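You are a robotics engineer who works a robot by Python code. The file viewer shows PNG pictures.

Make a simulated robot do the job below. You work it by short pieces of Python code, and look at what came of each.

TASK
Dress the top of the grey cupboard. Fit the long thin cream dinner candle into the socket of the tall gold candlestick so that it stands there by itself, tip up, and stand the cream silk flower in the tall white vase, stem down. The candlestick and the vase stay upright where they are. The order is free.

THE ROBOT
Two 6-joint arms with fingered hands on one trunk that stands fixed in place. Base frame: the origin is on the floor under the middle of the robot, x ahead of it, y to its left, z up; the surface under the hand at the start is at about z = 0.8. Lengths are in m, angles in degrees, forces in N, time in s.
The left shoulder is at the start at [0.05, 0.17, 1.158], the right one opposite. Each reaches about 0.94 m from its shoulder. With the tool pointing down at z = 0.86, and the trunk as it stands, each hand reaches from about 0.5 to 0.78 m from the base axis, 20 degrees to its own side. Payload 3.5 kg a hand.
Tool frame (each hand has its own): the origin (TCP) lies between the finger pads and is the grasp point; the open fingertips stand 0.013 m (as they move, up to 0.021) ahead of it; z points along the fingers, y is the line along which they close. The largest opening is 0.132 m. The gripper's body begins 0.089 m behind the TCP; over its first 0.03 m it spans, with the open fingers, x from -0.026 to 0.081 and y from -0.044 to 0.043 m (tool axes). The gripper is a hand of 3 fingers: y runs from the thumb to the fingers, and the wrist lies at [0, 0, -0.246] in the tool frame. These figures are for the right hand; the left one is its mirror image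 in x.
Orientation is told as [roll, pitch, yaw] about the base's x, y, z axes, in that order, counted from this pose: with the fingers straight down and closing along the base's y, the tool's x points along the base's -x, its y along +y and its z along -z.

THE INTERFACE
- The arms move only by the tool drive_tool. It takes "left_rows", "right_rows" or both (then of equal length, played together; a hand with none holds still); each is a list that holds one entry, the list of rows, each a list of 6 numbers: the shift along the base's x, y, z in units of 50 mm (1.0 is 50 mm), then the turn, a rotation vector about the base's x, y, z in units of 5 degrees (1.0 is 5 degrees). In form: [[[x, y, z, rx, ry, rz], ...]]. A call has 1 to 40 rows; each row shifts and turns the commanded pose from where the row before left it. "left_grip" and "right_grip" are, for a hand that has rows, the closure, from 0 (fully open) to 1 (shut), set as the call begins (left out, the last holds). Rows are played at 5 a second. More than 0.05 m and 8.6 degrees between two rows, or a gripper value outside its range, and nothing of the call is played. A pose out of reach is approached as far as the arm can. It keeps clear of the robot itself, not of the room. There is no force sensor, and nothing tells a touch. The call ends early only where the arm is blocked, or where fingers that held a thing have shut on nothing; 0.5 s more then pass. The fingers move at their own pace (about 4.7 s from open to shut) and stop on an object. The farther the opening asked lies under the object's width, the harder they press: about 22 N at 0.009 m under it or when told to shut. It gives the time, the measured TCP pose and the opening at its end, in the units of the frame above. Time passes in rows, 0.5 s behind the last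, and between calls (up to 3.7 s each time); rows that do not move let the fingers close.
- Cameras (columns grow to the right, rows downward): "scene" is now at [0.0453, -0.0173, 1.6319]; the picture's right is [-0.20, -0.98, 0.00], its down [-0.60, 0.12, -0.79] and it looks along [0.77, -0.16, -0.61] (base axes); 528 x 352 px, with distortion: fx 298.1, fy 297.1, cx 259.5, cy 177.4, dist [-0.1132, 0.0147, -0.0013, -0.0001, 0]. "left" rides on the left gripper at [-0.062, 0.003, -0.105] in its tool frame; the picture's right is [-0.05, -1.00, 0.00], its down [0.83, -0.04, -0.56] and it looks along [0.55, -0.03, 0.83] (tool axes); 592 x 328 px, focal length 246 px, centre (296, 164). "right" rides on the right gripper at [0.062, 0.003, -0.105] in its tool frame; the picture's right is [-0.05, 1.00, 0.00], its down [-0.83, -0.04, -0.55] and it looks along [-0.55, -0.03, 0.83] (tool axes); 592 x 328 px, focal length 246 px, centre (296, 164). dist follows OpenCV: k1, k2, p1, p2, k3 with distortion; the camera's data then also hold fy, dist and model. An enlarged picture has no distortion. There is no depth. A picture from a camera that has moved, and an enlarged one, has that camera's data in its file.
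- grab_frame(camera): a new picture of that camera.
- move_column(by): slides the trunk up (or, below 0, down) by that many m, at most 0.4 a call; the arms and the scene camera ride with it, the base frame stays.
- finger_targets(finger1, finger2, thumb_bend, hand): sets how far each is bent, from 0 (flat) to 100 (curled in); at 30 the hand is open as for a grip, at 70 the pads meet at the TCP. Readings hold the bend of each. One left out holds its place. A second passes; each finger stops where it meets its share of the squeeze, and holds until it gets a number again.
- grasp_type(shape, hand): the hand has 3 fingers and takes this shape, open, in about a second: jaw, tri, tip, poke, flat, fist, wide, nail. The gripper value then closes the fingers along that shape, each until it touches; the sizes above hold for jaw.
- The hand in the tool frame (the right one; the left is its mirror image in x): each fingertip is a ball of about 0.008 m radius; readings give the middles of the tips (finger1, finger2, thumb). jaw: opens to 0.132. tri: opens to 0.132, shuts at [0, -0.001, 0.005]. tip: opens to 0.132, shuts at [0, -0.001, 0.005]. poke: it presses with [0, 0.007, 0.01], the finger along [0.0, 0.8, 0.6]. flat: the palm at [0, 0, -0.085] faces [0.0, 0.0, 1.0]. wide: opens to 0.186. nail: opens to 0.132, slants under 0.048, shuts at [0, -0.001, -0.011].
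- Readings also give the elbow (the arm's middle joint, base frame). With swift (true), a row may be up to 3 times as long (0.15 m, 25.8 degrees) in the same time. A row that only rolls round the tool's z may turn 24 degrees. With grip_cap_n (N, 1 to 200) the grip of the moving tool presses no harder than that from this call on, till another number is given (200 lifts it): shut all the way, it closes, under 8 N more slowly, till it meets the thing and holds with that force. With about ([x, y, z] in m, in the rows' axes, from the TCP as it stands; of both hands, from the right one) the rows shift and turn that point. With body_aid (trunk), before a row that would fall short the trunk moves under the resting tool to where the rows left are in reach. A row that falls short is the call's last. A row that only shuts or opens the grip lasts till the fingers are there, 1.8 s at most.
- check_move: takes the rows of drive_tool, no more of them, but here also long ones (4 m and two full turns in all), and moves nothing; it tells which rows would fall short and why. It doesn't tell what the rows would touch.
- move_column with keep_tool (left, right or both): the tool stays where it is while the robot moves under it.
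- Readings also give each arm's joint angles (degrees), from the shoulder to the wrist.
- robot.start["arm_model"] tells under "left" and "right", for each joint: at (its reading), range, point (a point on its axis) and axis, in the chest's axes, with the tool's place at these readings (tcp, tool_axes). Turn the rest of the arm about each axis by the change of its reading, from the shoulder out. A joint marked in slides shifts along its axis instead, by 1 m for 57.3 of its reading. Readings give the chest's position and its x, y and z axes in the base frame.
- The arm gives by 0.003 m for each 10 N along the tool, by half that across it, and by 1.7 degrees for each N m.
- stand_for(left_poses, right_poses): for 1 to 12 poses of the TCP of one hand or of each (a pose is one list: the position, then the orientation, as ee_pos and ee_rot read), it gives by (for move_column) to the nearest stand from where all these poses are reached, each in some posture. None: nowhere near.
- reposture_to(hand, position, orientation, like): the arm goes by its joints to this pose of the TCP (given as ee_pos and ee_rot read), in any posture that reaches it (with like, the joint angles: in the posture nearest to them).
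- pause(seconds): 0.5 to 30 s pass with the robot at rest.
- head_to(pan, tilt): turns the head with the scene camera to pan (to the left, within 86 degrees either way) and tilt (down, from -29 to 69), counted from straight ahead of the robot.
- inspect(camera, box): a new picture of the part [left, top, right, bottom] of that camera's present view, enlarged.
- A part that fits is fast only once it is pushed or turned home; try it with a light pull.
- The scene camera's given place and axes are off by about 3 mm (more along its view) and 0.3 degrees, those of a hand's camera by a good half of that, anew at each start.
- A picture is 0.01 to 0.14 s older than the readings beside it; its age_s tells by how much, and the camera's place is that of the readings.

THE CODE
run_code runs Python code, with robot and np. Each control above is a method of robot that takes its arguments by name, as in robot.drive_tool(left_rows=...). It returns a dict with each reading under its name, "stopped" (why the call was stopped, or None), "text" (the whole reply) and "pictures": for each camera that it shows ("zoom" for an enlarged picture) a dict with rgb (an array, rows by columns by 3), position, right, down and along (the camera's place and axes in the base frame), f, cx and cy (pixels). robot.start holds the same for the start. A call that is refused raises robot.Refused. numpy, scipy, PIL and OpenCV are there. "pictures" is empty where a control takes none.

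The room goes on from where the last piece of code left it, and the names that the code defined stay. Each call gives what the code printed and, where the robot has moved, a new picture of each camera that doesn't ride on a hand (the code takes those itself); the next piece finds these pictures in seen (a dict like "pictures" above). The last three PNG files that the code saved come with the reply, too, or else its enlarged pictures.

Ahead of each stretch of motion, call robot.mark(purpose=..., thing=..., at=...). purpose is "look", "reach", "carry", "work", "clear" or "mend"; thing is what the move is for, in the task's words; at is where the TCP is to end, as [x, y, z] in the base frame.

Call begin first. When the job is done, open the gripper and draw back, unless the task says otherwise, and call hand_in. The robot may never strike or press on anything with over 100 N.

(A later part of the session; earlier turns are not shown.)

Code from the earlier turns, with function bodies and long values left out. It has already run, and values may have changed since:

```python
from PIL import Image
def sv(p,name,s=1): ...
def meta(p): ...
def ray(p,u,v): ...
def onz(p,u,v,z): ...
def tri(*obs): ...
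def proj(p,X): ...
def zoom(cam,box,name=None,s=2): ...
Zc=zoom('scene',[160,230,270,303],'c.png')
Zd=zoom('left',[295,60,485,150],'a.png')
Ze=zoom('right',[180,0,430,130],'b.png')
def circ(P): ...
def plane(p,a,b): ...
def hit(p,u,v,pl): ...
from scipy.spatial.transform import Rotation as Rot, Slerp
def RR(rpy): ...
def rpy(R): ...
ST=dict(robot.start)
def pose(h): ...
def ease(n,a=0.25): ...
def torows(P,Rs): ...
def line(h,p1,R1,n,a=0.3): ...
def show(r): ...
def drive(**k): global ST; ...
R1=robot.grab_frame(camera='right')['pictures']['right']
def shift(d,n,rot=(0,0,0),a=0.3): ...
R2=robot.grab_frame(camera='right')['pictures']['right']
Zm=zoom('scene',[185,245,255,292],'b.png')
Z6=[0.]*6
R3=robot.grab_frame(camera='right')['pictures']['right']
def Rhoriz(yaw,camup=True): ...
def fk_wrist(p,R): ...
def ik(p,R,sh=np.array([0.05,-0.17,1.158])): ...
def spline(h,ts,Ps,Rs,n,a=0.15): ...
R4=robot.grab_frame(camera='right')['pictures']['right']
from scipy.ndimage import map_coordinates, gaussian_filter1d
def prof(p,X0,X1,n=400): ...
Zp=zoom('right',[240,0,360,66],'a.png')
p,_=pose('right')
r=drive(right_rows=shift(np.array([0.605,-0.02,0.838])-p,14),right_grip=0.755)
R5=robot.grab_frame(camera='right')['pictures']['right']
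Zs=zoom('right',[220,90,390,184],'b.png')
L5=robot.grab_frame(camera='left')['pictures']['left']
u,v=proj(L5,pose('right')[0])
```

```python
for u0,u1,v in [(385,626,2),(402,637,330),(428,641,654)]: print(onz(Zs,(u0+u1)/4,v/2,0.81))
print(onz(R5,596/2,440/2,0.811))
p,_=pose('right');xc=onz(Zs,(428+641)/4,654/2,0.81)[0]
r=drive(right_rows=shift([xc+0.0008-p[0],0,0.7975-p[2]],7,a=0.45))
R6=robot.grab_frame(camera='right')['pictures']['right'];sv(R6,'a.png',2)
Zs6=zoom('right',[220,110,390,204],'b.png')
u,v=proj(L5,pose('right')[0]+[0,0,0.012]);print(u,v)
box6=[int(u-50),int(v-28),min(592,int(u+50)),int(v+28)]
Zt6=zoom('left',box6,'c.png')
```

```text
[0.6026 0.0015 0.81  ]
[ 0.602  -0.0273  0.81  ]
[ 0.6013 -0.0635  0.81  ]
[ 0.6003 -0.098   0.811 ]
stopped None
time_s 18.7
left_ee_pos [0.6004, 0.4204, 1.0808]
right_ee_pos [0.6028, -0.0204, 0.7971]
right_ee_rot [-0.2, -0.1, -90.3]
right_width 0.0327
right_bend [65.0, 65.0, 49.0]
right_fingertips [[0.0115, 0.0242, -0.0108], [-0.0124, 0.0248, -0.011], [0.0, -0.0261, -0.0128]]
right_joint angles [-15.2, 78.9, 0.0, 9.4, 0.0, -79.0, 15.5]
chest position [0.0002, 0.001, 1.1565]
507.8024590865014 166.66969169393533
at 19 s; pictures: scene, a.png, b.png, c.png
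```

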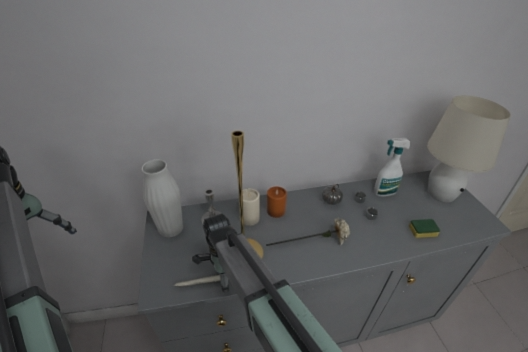

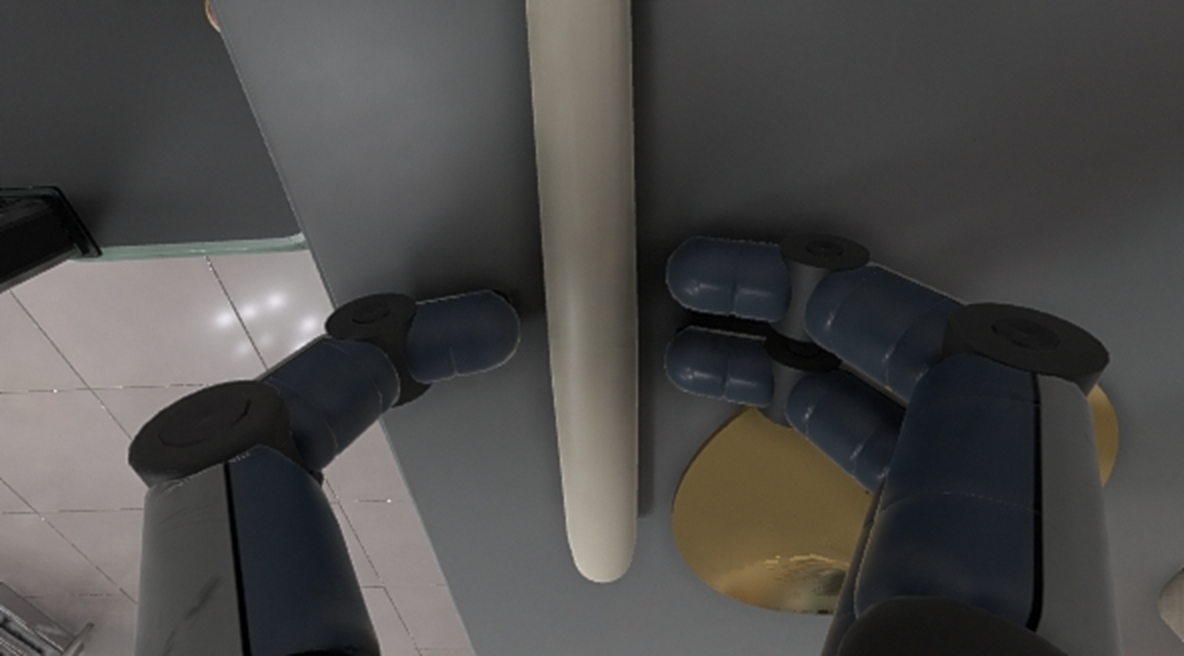

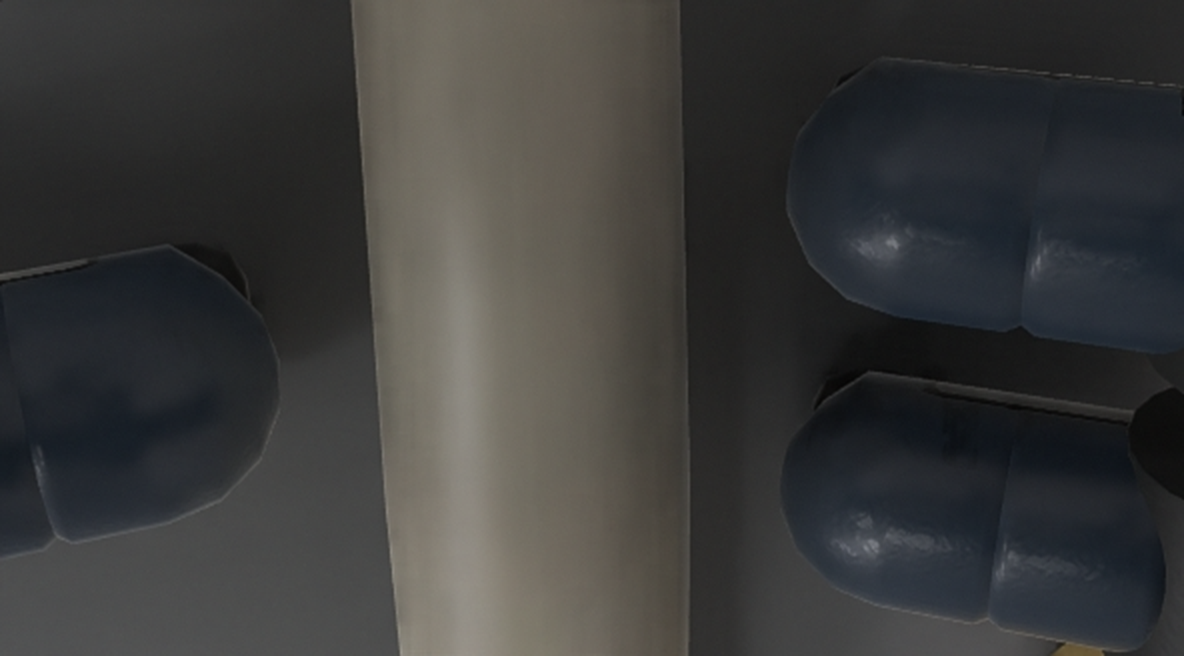

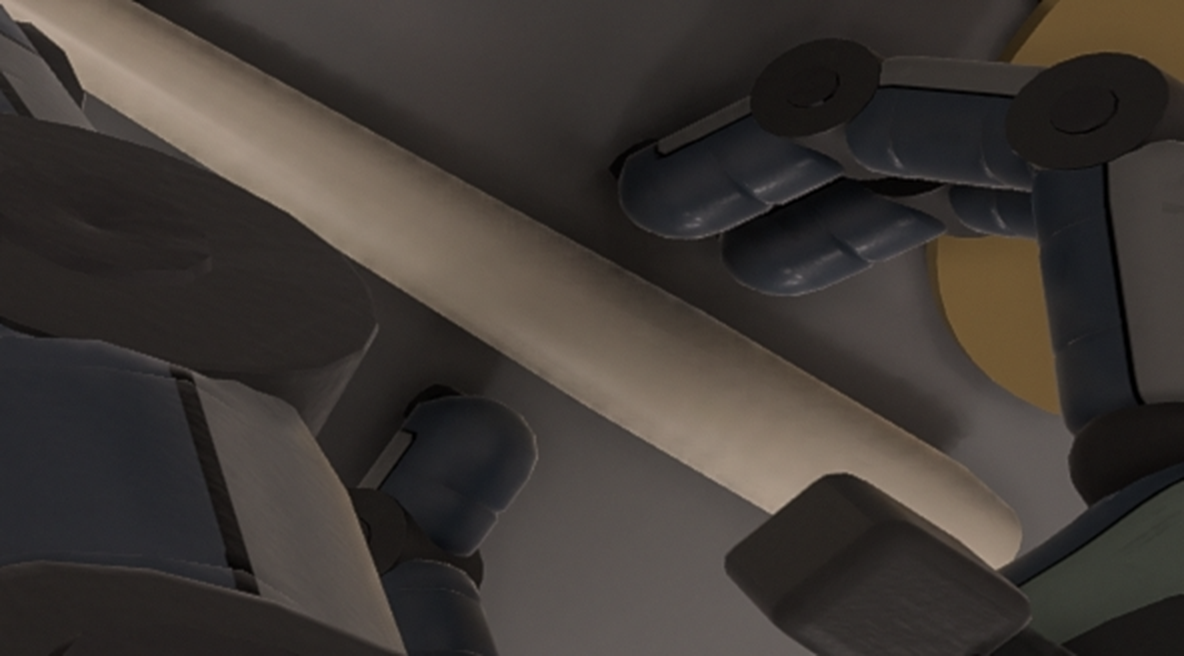

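```python
r=drive(right_rows=shift([0,0,-0.004],3,rot=(0,0,-1.0)))
R7=robot.grab_frame(camera='right')['pictures']['right'];sv(R7,'a.png',2)
Zs7=zoom('right',[220,110,390,204],'b.png');Zt7=zoom('left',box6,'c.png')
```

```text
stopped None
time_s 19.8
left_ee_pos [0.6, 0.4203, 1.0809]
right_ee_pos [0.6021, -0.019, 0.7969]
right_ee_rot [-0.1, -0.1, -91.1]
right_width 0.0327
right_bend [65.0, 65.0, 49.0]
right_fingertips [[0.0115, 0.0242, -0.0108], [-0.0124, 0.0248, -0.011], [0.0007, -0.0246, -0.0118]]
right_joint angles [-15.1, 78.7, 0.0, 9.4, 0.0, -78.8, 16.2]
chest position [-0.0007, 0.0011, 1.1573]
at 20 s; pictures: scene, a.png, b.png, c.png
```

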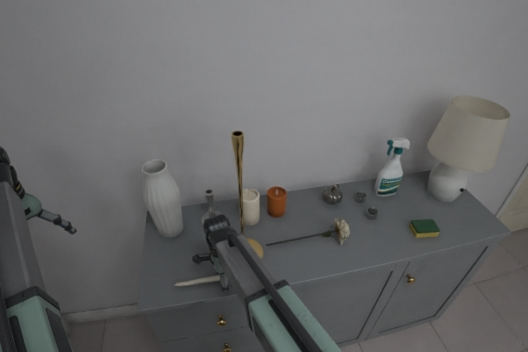

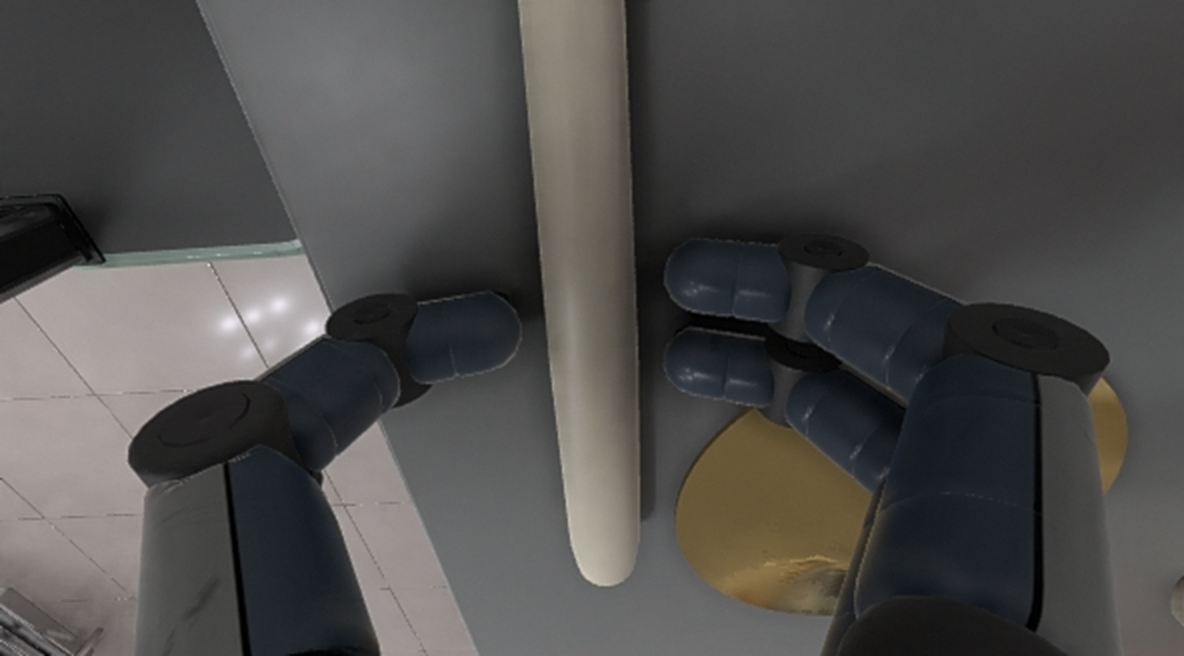

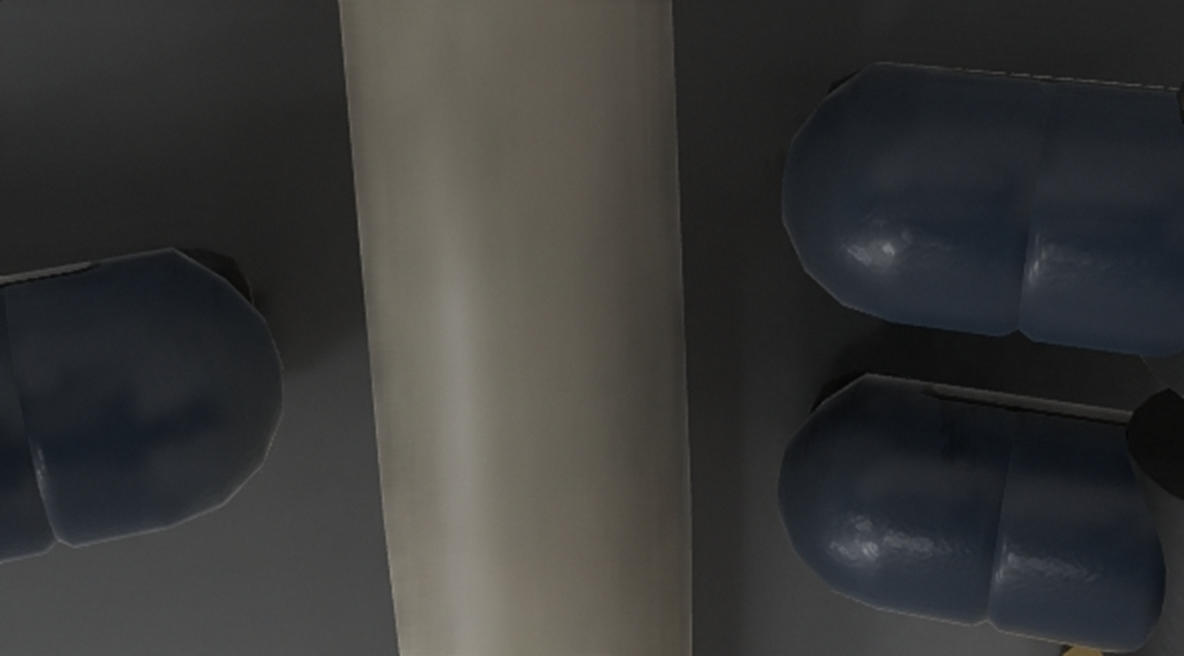

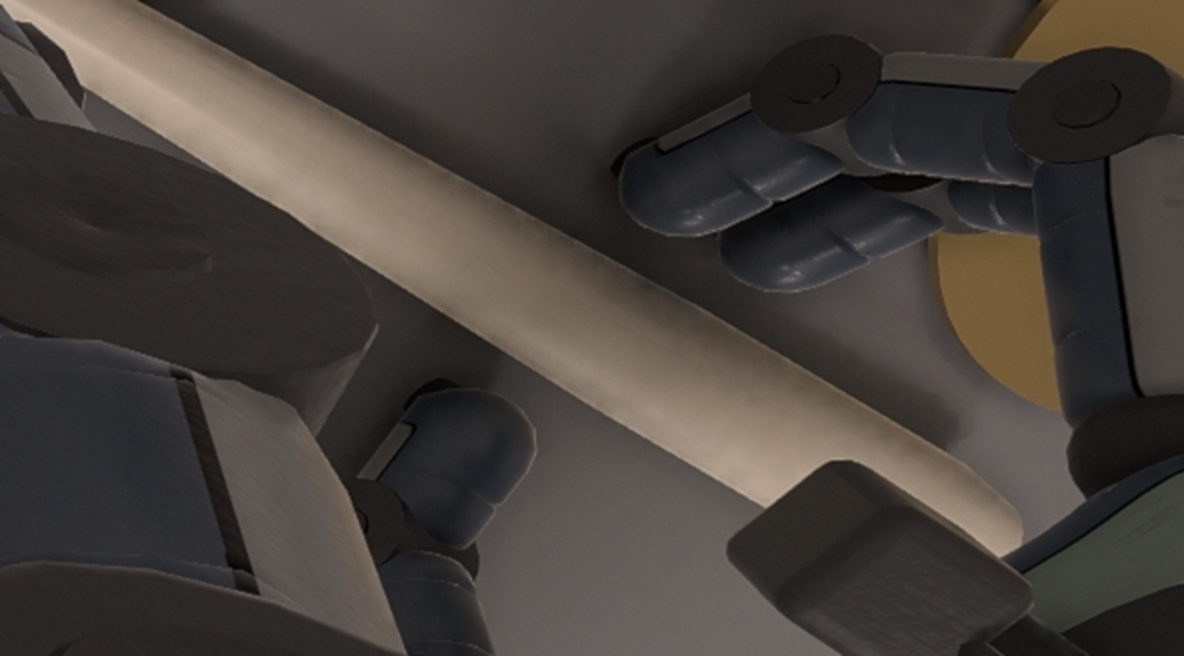

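```python
r=drive(right_rows=shift([0,0,0.002],1)+[Z6]*8,right_grip=1.0,grip_cap_n=5)
R8=robot.grab_frame(camera='right')['pictures']['right'];sv(R8,'a.png',2)
Zs8=zoom('right',[220,110,390,204],'b.png');Zt8=zoom('left',box6,'c.png')
```

```text
stopped None
time_s 21.7
left_ee_pos [0.6001, 0.4203, 1.0809]
right_ee_pos [0.6032, -0.0205, 0.798]
right_ee_rot [-0.1, 0.0, -91.2]
right_width 0.0131
right_bend [73.0, 73.0, 51.0]
right_fingertips [[0.0115, 0.0123, -0.0114], [-0.0123, 0.0123, -0.0111], [0.0005, -0.0208, -0.012]]
right_joint angles [-15.1, 78.7, 0.0, 9.4, 0.0, -78.8, 16.3]
chest position [-0.0005, 0.0011, 1.1573]
at 22 s; pictures: scene, a.png, b.png, c.png
```

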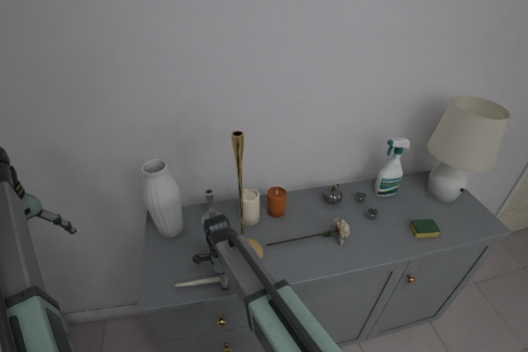

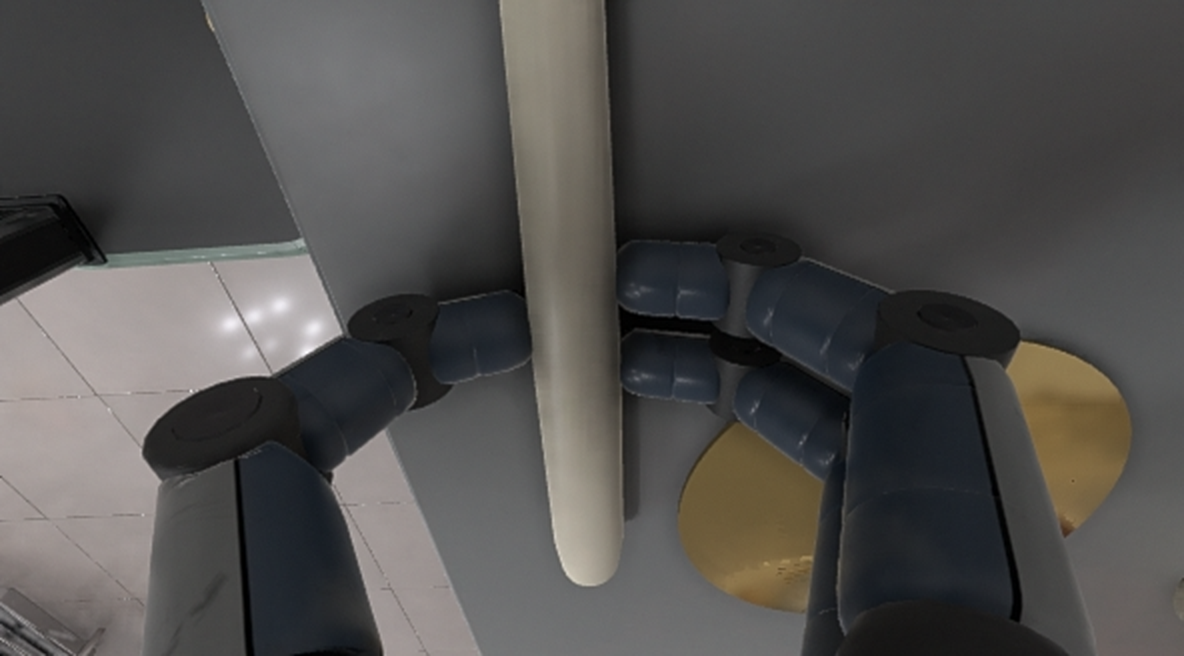

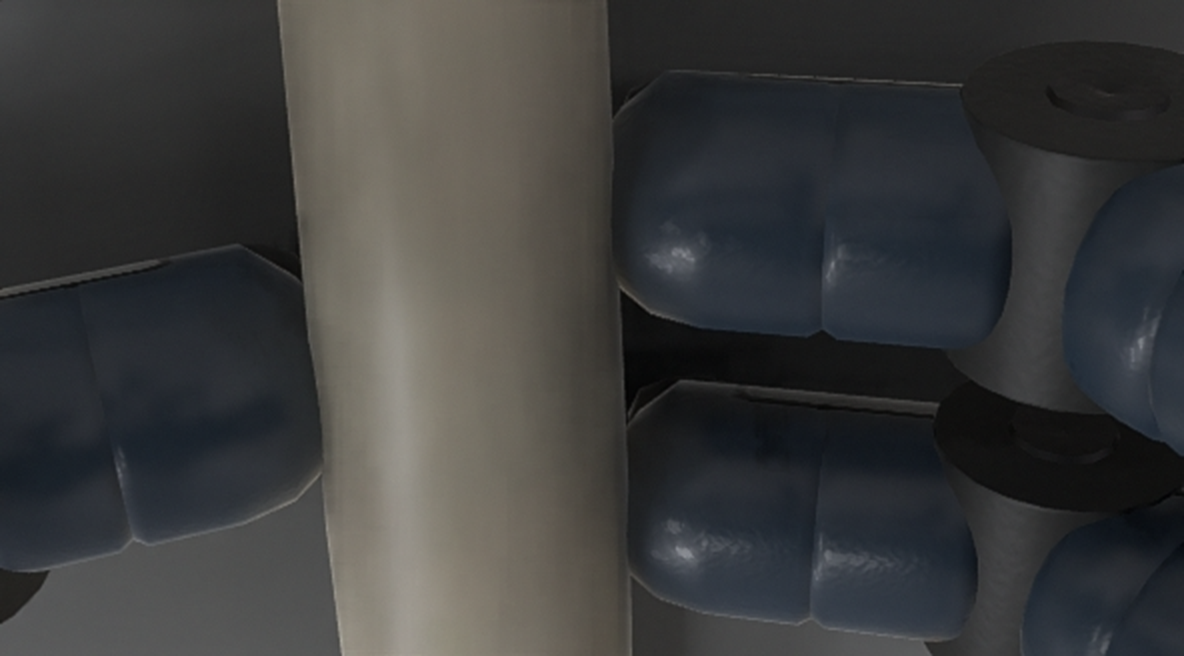

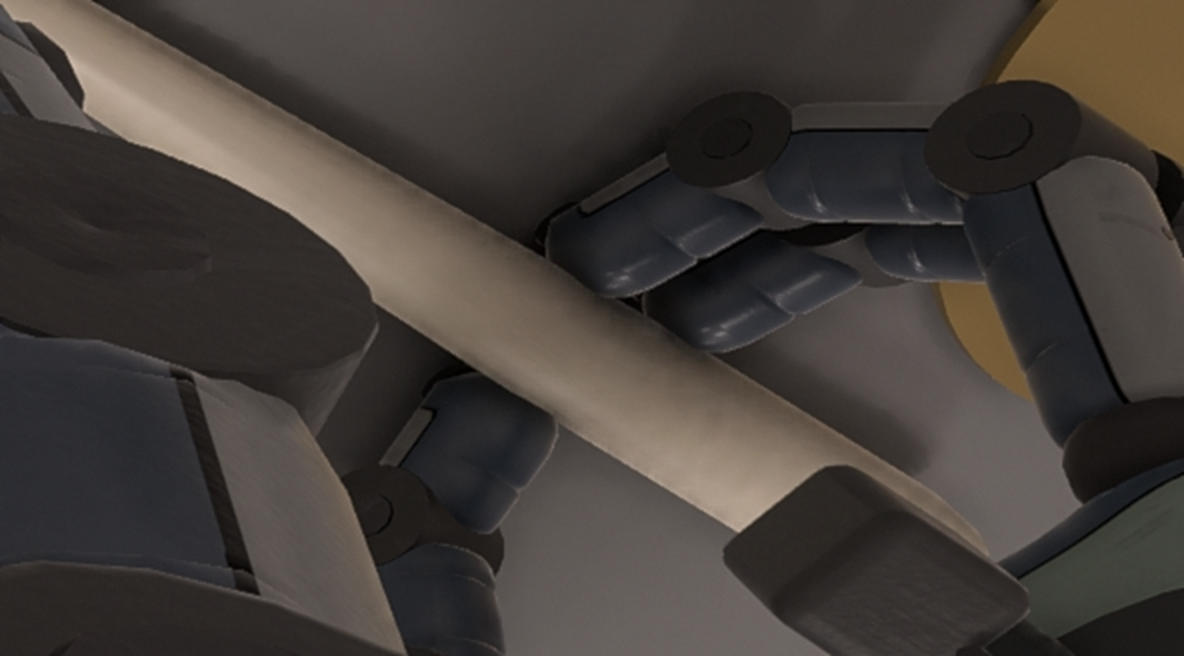

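```python
robot.mark(purpose='carry',thing='long thin cream dinner candle',at=[0.695,-0.09,1.38])
r=drive(right_rows=[[0,0,z/0.05,0,0,0] for z in (0.003,0.006,0.008,0.008,0.005)])
R9=robot.grab_frame(camera='right')['pictures']['right'];sv(R9,'a.png',2)
Zs9=zoom('right',[220,110,390,204],'b.png');Zt9=zoom('left',box6,'c.png')
```

```text
stopped None
time_s 23.2
left_ee_pos [0.6005, 0.4203, 1.0808]
right_ee_pos [0.6037, -0.0205, 0.8249]
right_ee_rot [-0.2, -0.1, -91.1]
right_width 0.0121
right_bend [73.0, 73.0, 52.0]
right_fingertips [[0.0119, 0.0121, -0.0099], [-0.0123, 0.0122, -0.0102], [0.0005, -0.0208, -0.012]]
right_joint angles [-15.2, 81.5, 0.0, 9.1, 0.0, -81.6, 16.3]
chest position [-0.0002, 0.0011, 1.1573]
at 23 s; pictures: scene, a.png, b.png, c.png
```

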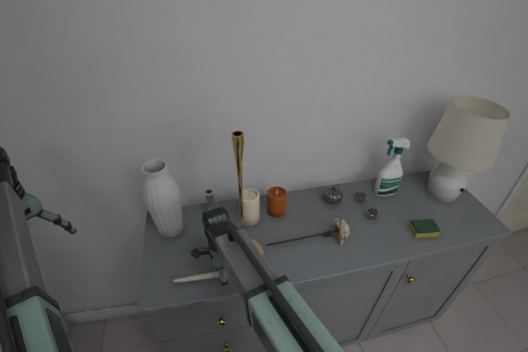

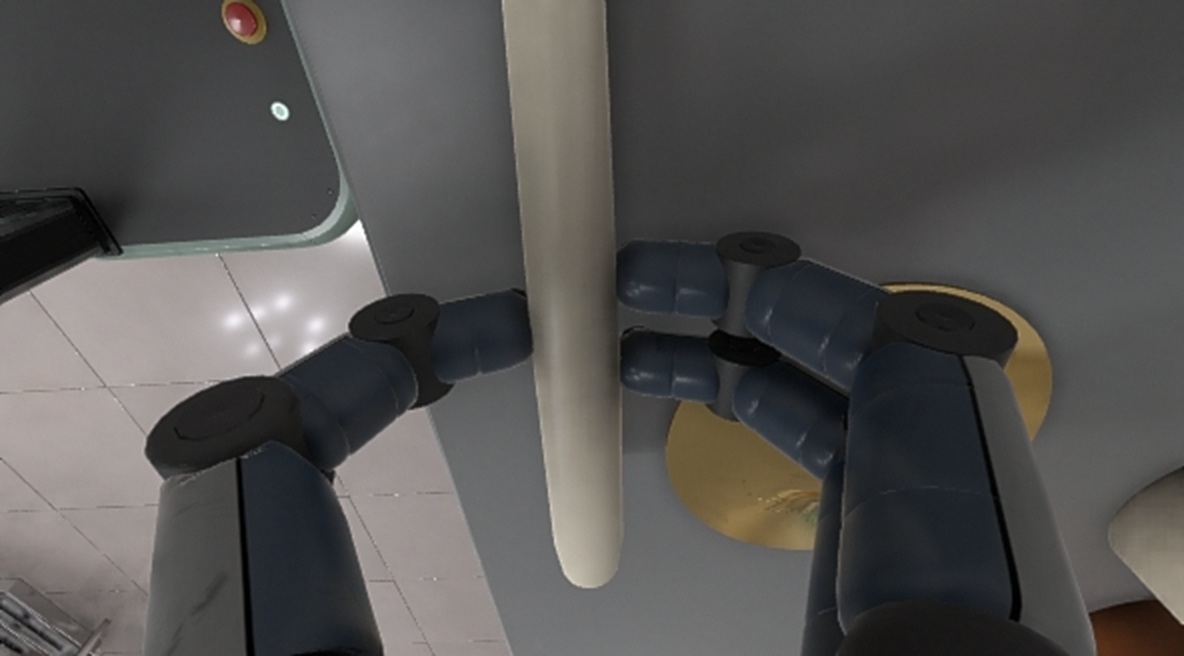

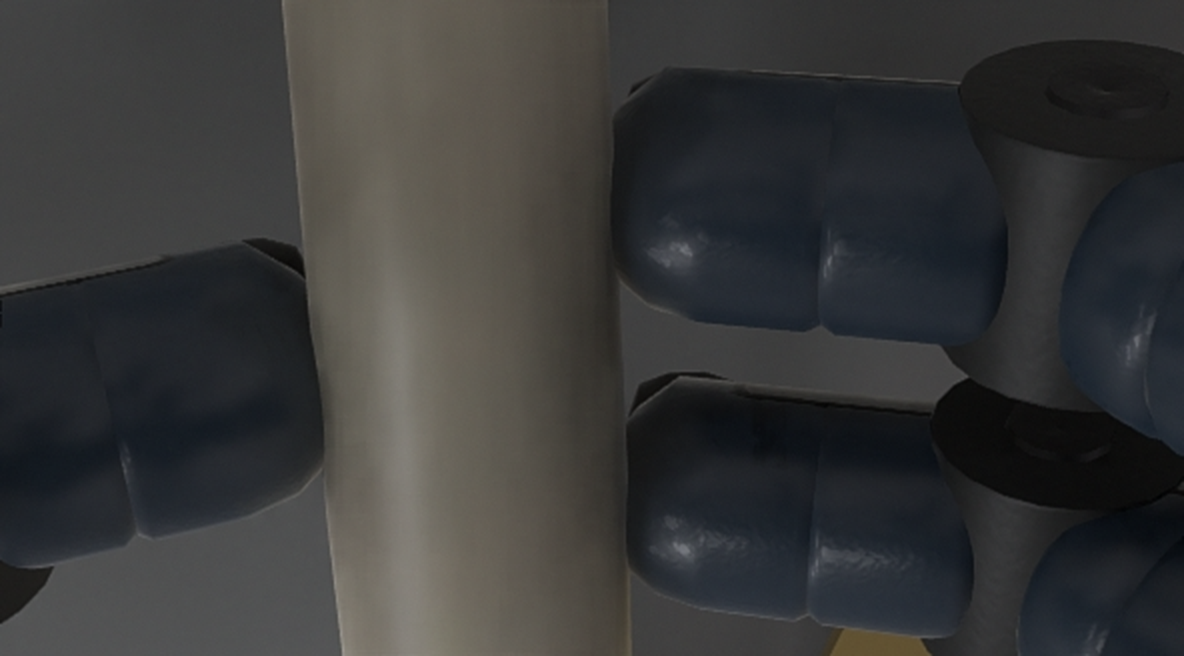

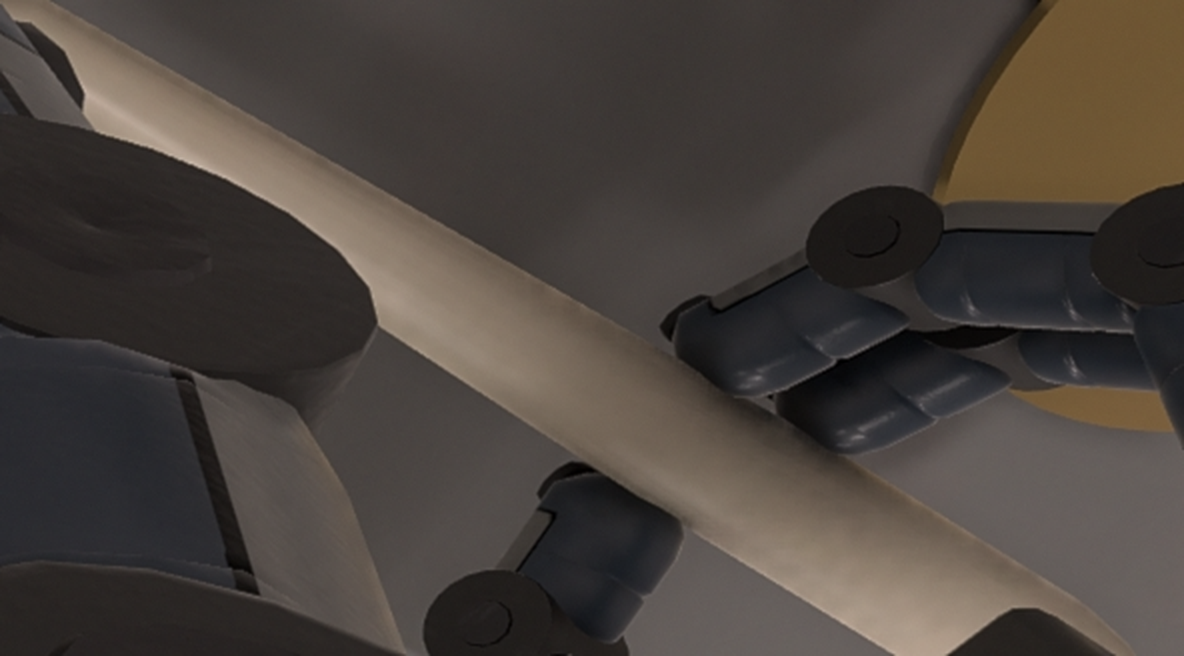

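```python
Zu0=zoom('scene',[165,255,235,302])
r=robot.pause(seconds=1.5);ST.update(r);show(r)
Zs10=zoom('right',[220,110,390,204],'a.png');Zt10=zoom('left',box6,'b.png');Zu1=zoom('scene',[165,255,235,302])
Image.fromarray(np.vstack([Zu0['rgb'],Zu1['rgb']])).resize((1056,1416)).save('c.png')
```

```text
stopped None
time_s 24.7
left_ee_pos [0.6005, 0.4203, 1.0808]
right_ee_pos [0.6038, -0.0205, 0.825]
right_ee_rot [-0.2, -0.1, -91.1]
right_width 0.0121
right_bend [73.0, 73.0, 52.0]
right_fingertips [[0.0119, 0.0121, -0.0099], [-0.0123, 0.0122, -0.0102], [0.0005, -0.0208, -0.012]]
right_joint angles [-15.2, 81.5, 0.0, 9.1, 0.0, -81.6, 16.3]
chest position [-0.0002, 0.0011, 1.1573]
at 25 s; pictures: scene, a.png, b.png, c.png
```

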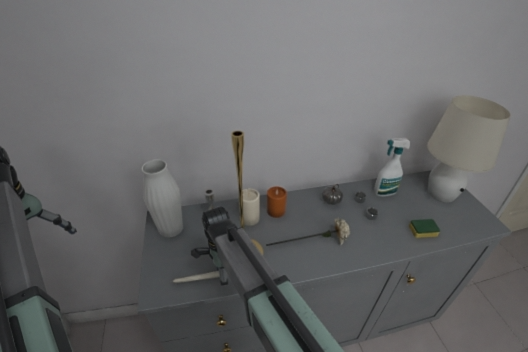

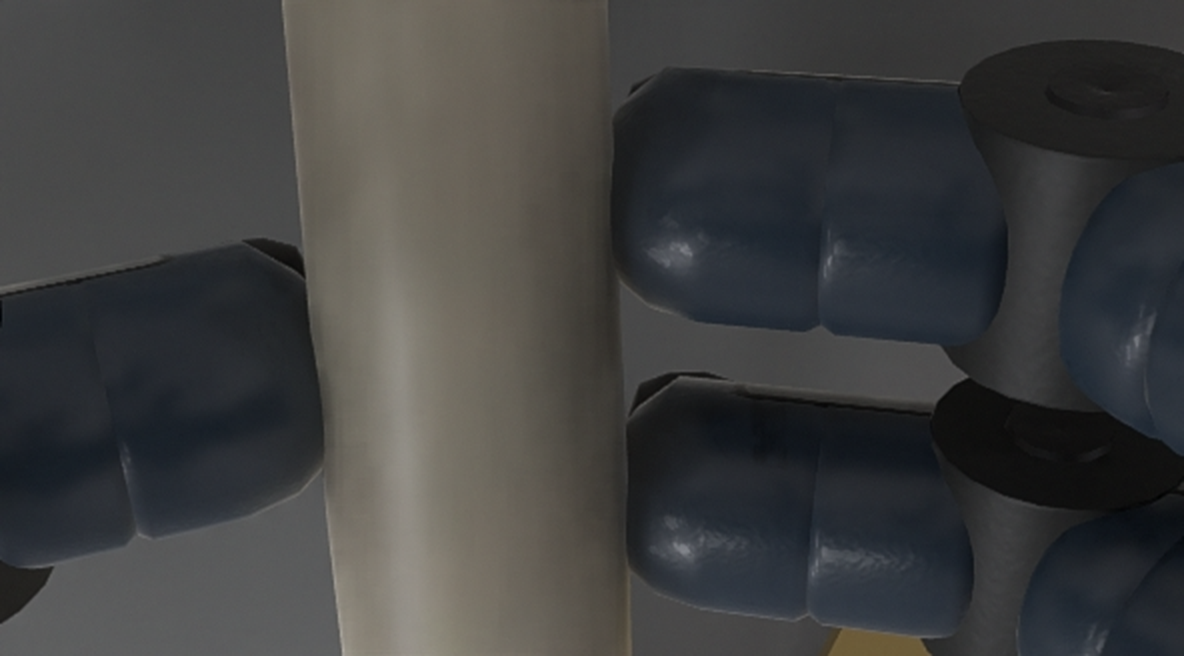

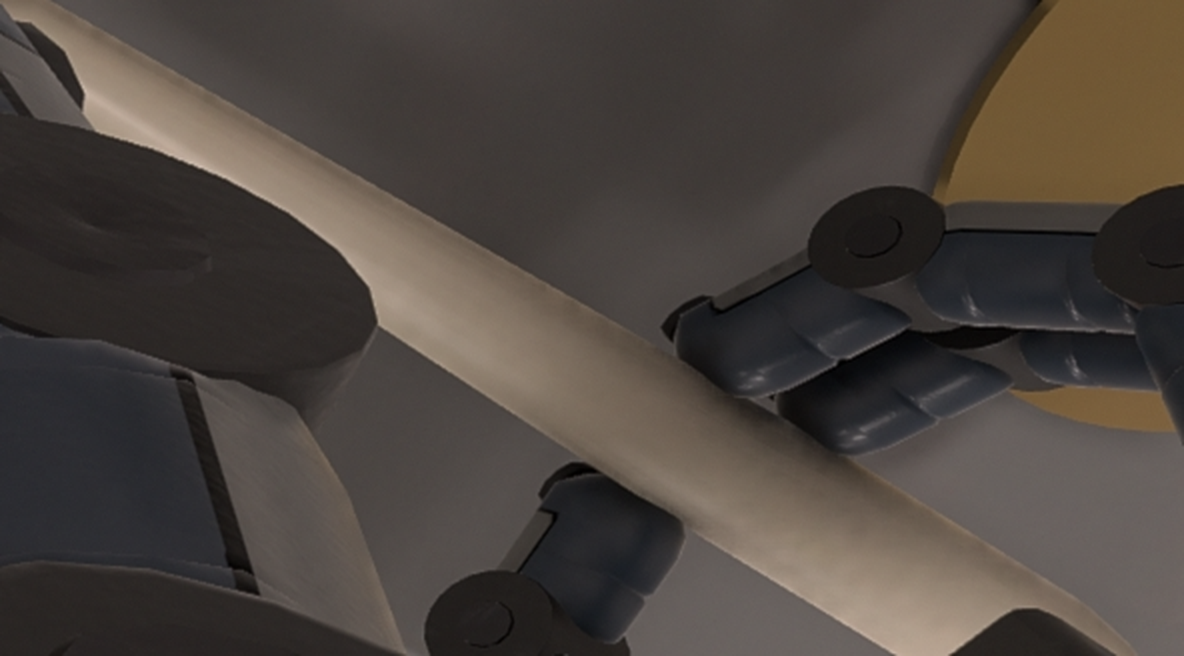

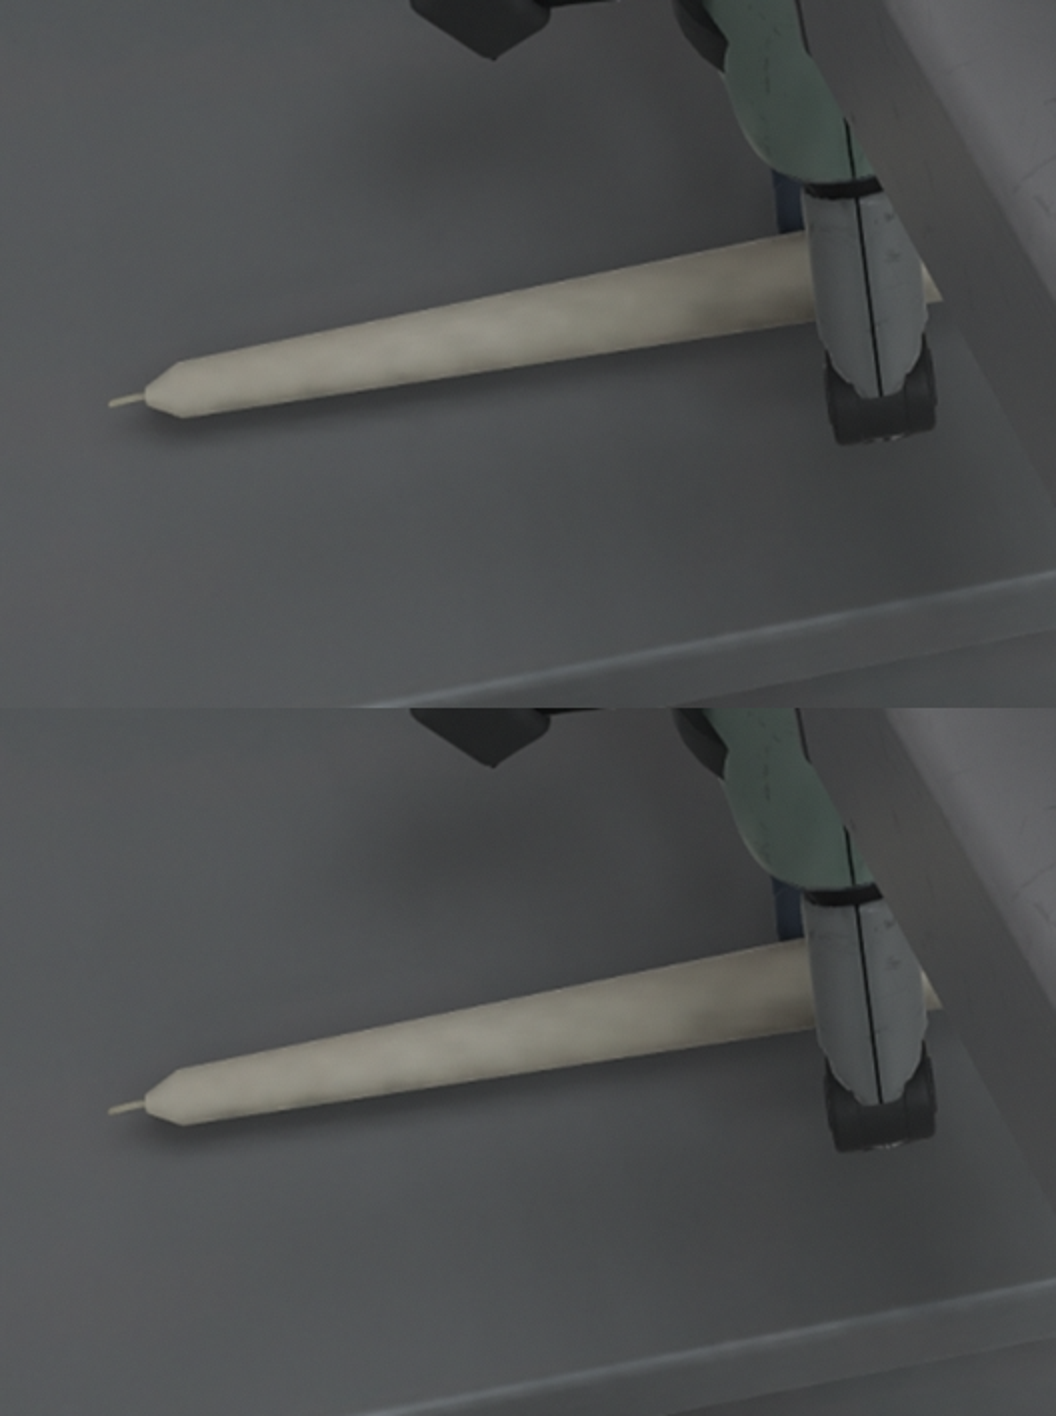

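```python
plH=plane(R9,((503+607)/4,1),((556+620)/4,275))
p,R=pose('right')
tip0=hit(Zc,70,260,(np.array([0.6115,0,0]),np.array([1.,0,0])));print('tip on table by scene',tip0)
tip=hit(Zu1,73,198.5,plH);print(tip)
tipc=tip+(np.array([0.6115,0.1385,0.806])-tip0)
tt=R.inv().apply(tipc-p);print('tip tool',tt)
g=hit(R9,287.5,165,(p+R.apply([0,0,-0.0115]),R.apply([0,0,1.])));gt=R.inv().apply(g-p);print(gt)
ax=(tt-gt)/np.linalg.norm(tt-gt);bt=tt-ax*0.245;print(ax,np.degrees(ax[1:]),bt)
def align(R,ax):
    a=R.apply(ax);c=np.cross(a,[0,0,1.]);return Rot.from_rotvec(c/np.linalg.norm(c)*np.arcsin(np.linalg.norm(c)))*R
Rend=align(Rhoriz(55),ax); SOCK=np.array([0.690,-0.1005,1.268])
pend=SOCK+[0,0,0.025]-Rend.apply(bt);print(pend)
sl=Slerp([0,1],Rot.concatenate([R,Rend]))
P,Rs=spline('right',[0.8,2.5,4.5,6,7,8.2],[[0.600,-0.02,0.875],[0.585,-0.02,1.02],[0.585,-0.025,1.23],[0.61,-0.04,1.36],[0.652,-0.065,1.383],pend],[sl(0.02),sl(0.27),sl(0.7),sl(0.97),sl(1.),sl(1.)],30)
for p,R in list(zip(P,Rs))[::2]:
    b=p+R.apply(bt); print(p,*ik(p,R),b,round(np.linalg.norm(b[:2]-[0.69,-0.101]),3))
rows=torows(P,Rs);print(np.abs(rows).max(0));print(robot.check_move(right_rows=[rows])['text'])
```

```text
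tip on table by scene [0.6115 0.1457 0.7979]
[0.604  0.141  0.8238]
tip tool [ 0.1543 -0.0028 -0.0071]
[-0.0011 -0.0055 -0.0115]
[0.9994 0.0178 0.028 ] [1.0177 1.6069] [-0.0906 -0.0071 -0.014 ]
[ 0.7011 -0.0943  1.384 ]
[ 0.6038 -0.0205  0.825 ] [-15.1  81.4  58.1  -0.  -81.6  16.2] [ 0.6047 -0.0201  1.071 ] [ 0.595  -0.1109  0.8392] 0.096
[ 0.603  -0.0203  0.8367] [-15.1  82.5  57.8   0.1 -82.7  16.2] [ 0.6037 -0.0206  1.0827] [ 0.5941 -0.1107  0.8507] 0.096
[ 0.6004 -0.02    0.87  ] [-14.7  85.8  56.9   1.3 -85.1  16.1] [ 0.5991 -0.0261  1.116 ] [ 0.5908 -0.1107  0.8818] 0.1
[ 0.5949 -0.02    0.9166] [-13.   90.3  55.1   5.4 -87.1  15.8] [ 0.5865 -0.0456  1.1611] [ 0.5829 -0.111   0.9207] 0.108
[ 0.5879 -0.02    0.9696] [ -9.7  95.3  52.5  13.5 -87.4  15.5] [ 0.565  -0.0823  1.2065] [ 0.5721 -0.1099  0.959 ] 0.118
[ 0.585  -0.02    1.0264] [ -5.8 100.2  50.5  22.9 -87.6  15.8] [ 0.5447 -0.12    1.2476] [ 0.5658 -0.1058  0.9997] 0.124
[ 0.585  -0.0207  1.0898] [ -1.5 105.   49.1  33.5 -87.3  17.1] [ 0.5245 -0.158   1.2848] [ 0.5635 -0.0986  1.0459] 0.127
[ 0.585  -0.0224  1.1571] [  2.9 109.   47.9  45.4 -85.5  19.3] [ 0.502  -0.1931  1.3136] [ 0.5628 -0.0876  1.0963] 0.128
[ 0.585  -0.0246  1.221 ] [  6.3 112.   46.8  56.4 -82.2  22. ] [ 0.4817 -0.2175  1.3335] [ 0.5641 -0.0746  1.1468] 0.129
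[ 0.589  -0.0283  1.2828] [  8.5 114.2  46.3  66.5 -77.1  24.6] [ 0.468  -0.2325  1.3477] [ 0.571  -0.0612  1.1989] 0.125
[ 0.6011 -0.0349  1.3395] [  9.5 115.4  46.8  75.1 -70.8  26.2] [ 0.4665 -0.2399  1.3586] [ 0.5872 -0.0509  1.25  ] 0.114
[ 0.6179 -0.0447  1.3683] [ 10.2 115.8  48.4  78.9 -68.3  26.5] [ 0.4785 -0.2474  1.3685] [ 0.606  -0.0536  1.2776] 0.096
[ 0.6458 -0.0613  1.3822] [ 11.5 115.1  51.3  81.1 -68.2  25.5] [ 0.5049 -0.2628  1.3756] [ 0.6347 -0.0677  1.2911] 0.065
[ 0.6714 -0.0766  1.3837] [ 12.7 114.   53.9  82.1 -69.   24.1] [ 0.5304 -0.278   1.3768] [ 0.6603 -0.0828  1.2926] 0.035
[ 0.6927 -0.0893  1.384 ] [ 13.5 113.   56.1  82.8 -69.7  23. ] [ 0.5517 -0.2908  1.3771] [ 0.6817 -0.0955  1.293 ] 0.01
[ 0.7011 -0.0943  1.384 ] [ 13.8 112.6  56.9  83.1 -69.9  22.5] [ 0.5601 -0.2957  1.3771] [ 0.69   -0.1005  1.293 ] 0.0
[0.2897 0.1723 0.6742 1.2416 0.419  0.362 ]
every row is in reach
right fingertips at the last pose, as now bent (base frame): [[0.703, -0.109, 1.396], [0.704, -0.109, 1.372], [0.675, -0.092, 1.384]]
at 25 s; pictures: scene
```

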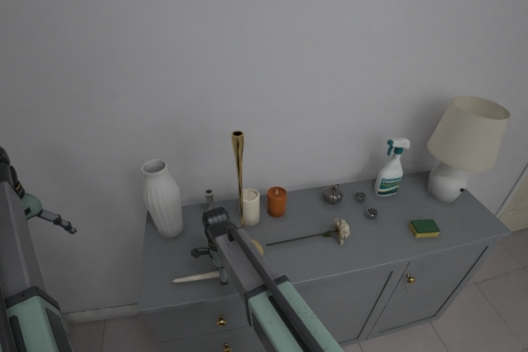

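```python
robot.mark(purpose='carry',thing='long thin cream dinner candle',at=[float(x) for x in pend])
r=drive(right_rows=rows)
R10=robot.grab_frame(camera='right')['pictures']['right'];sv(R10,'a.png',2)
Zv=zoom('right',[220,240,380,328],'b.png');Zw=zoom('scene',[200,98,280,151],'c.png')
```

```text
stopped None
time_s 31.0
left_ee_pos [0.6005, 0.4201, 1.0809]
right_ee_pos [0.7001, -0.094, 1.3842]
right_ee_rot [155.8, 88.1, 30.8]
right_width 0.0121
right_bend [73.0, 73.0, 52.0]
right_fingertips [[0.0119, 0.0121, -0.0099], [-0.0123, 0.0122, -0.0102], [0.0005, -0.0208, -0.012]]
right_joint angles [14.0, 112.7, 0.0, 8.5, 83.2, -69.9, 22.8]
chest position [-0.0002, 0.0008, 1.1573]
at 31 s; pictures: scene, a.png, b.png, c.png
```

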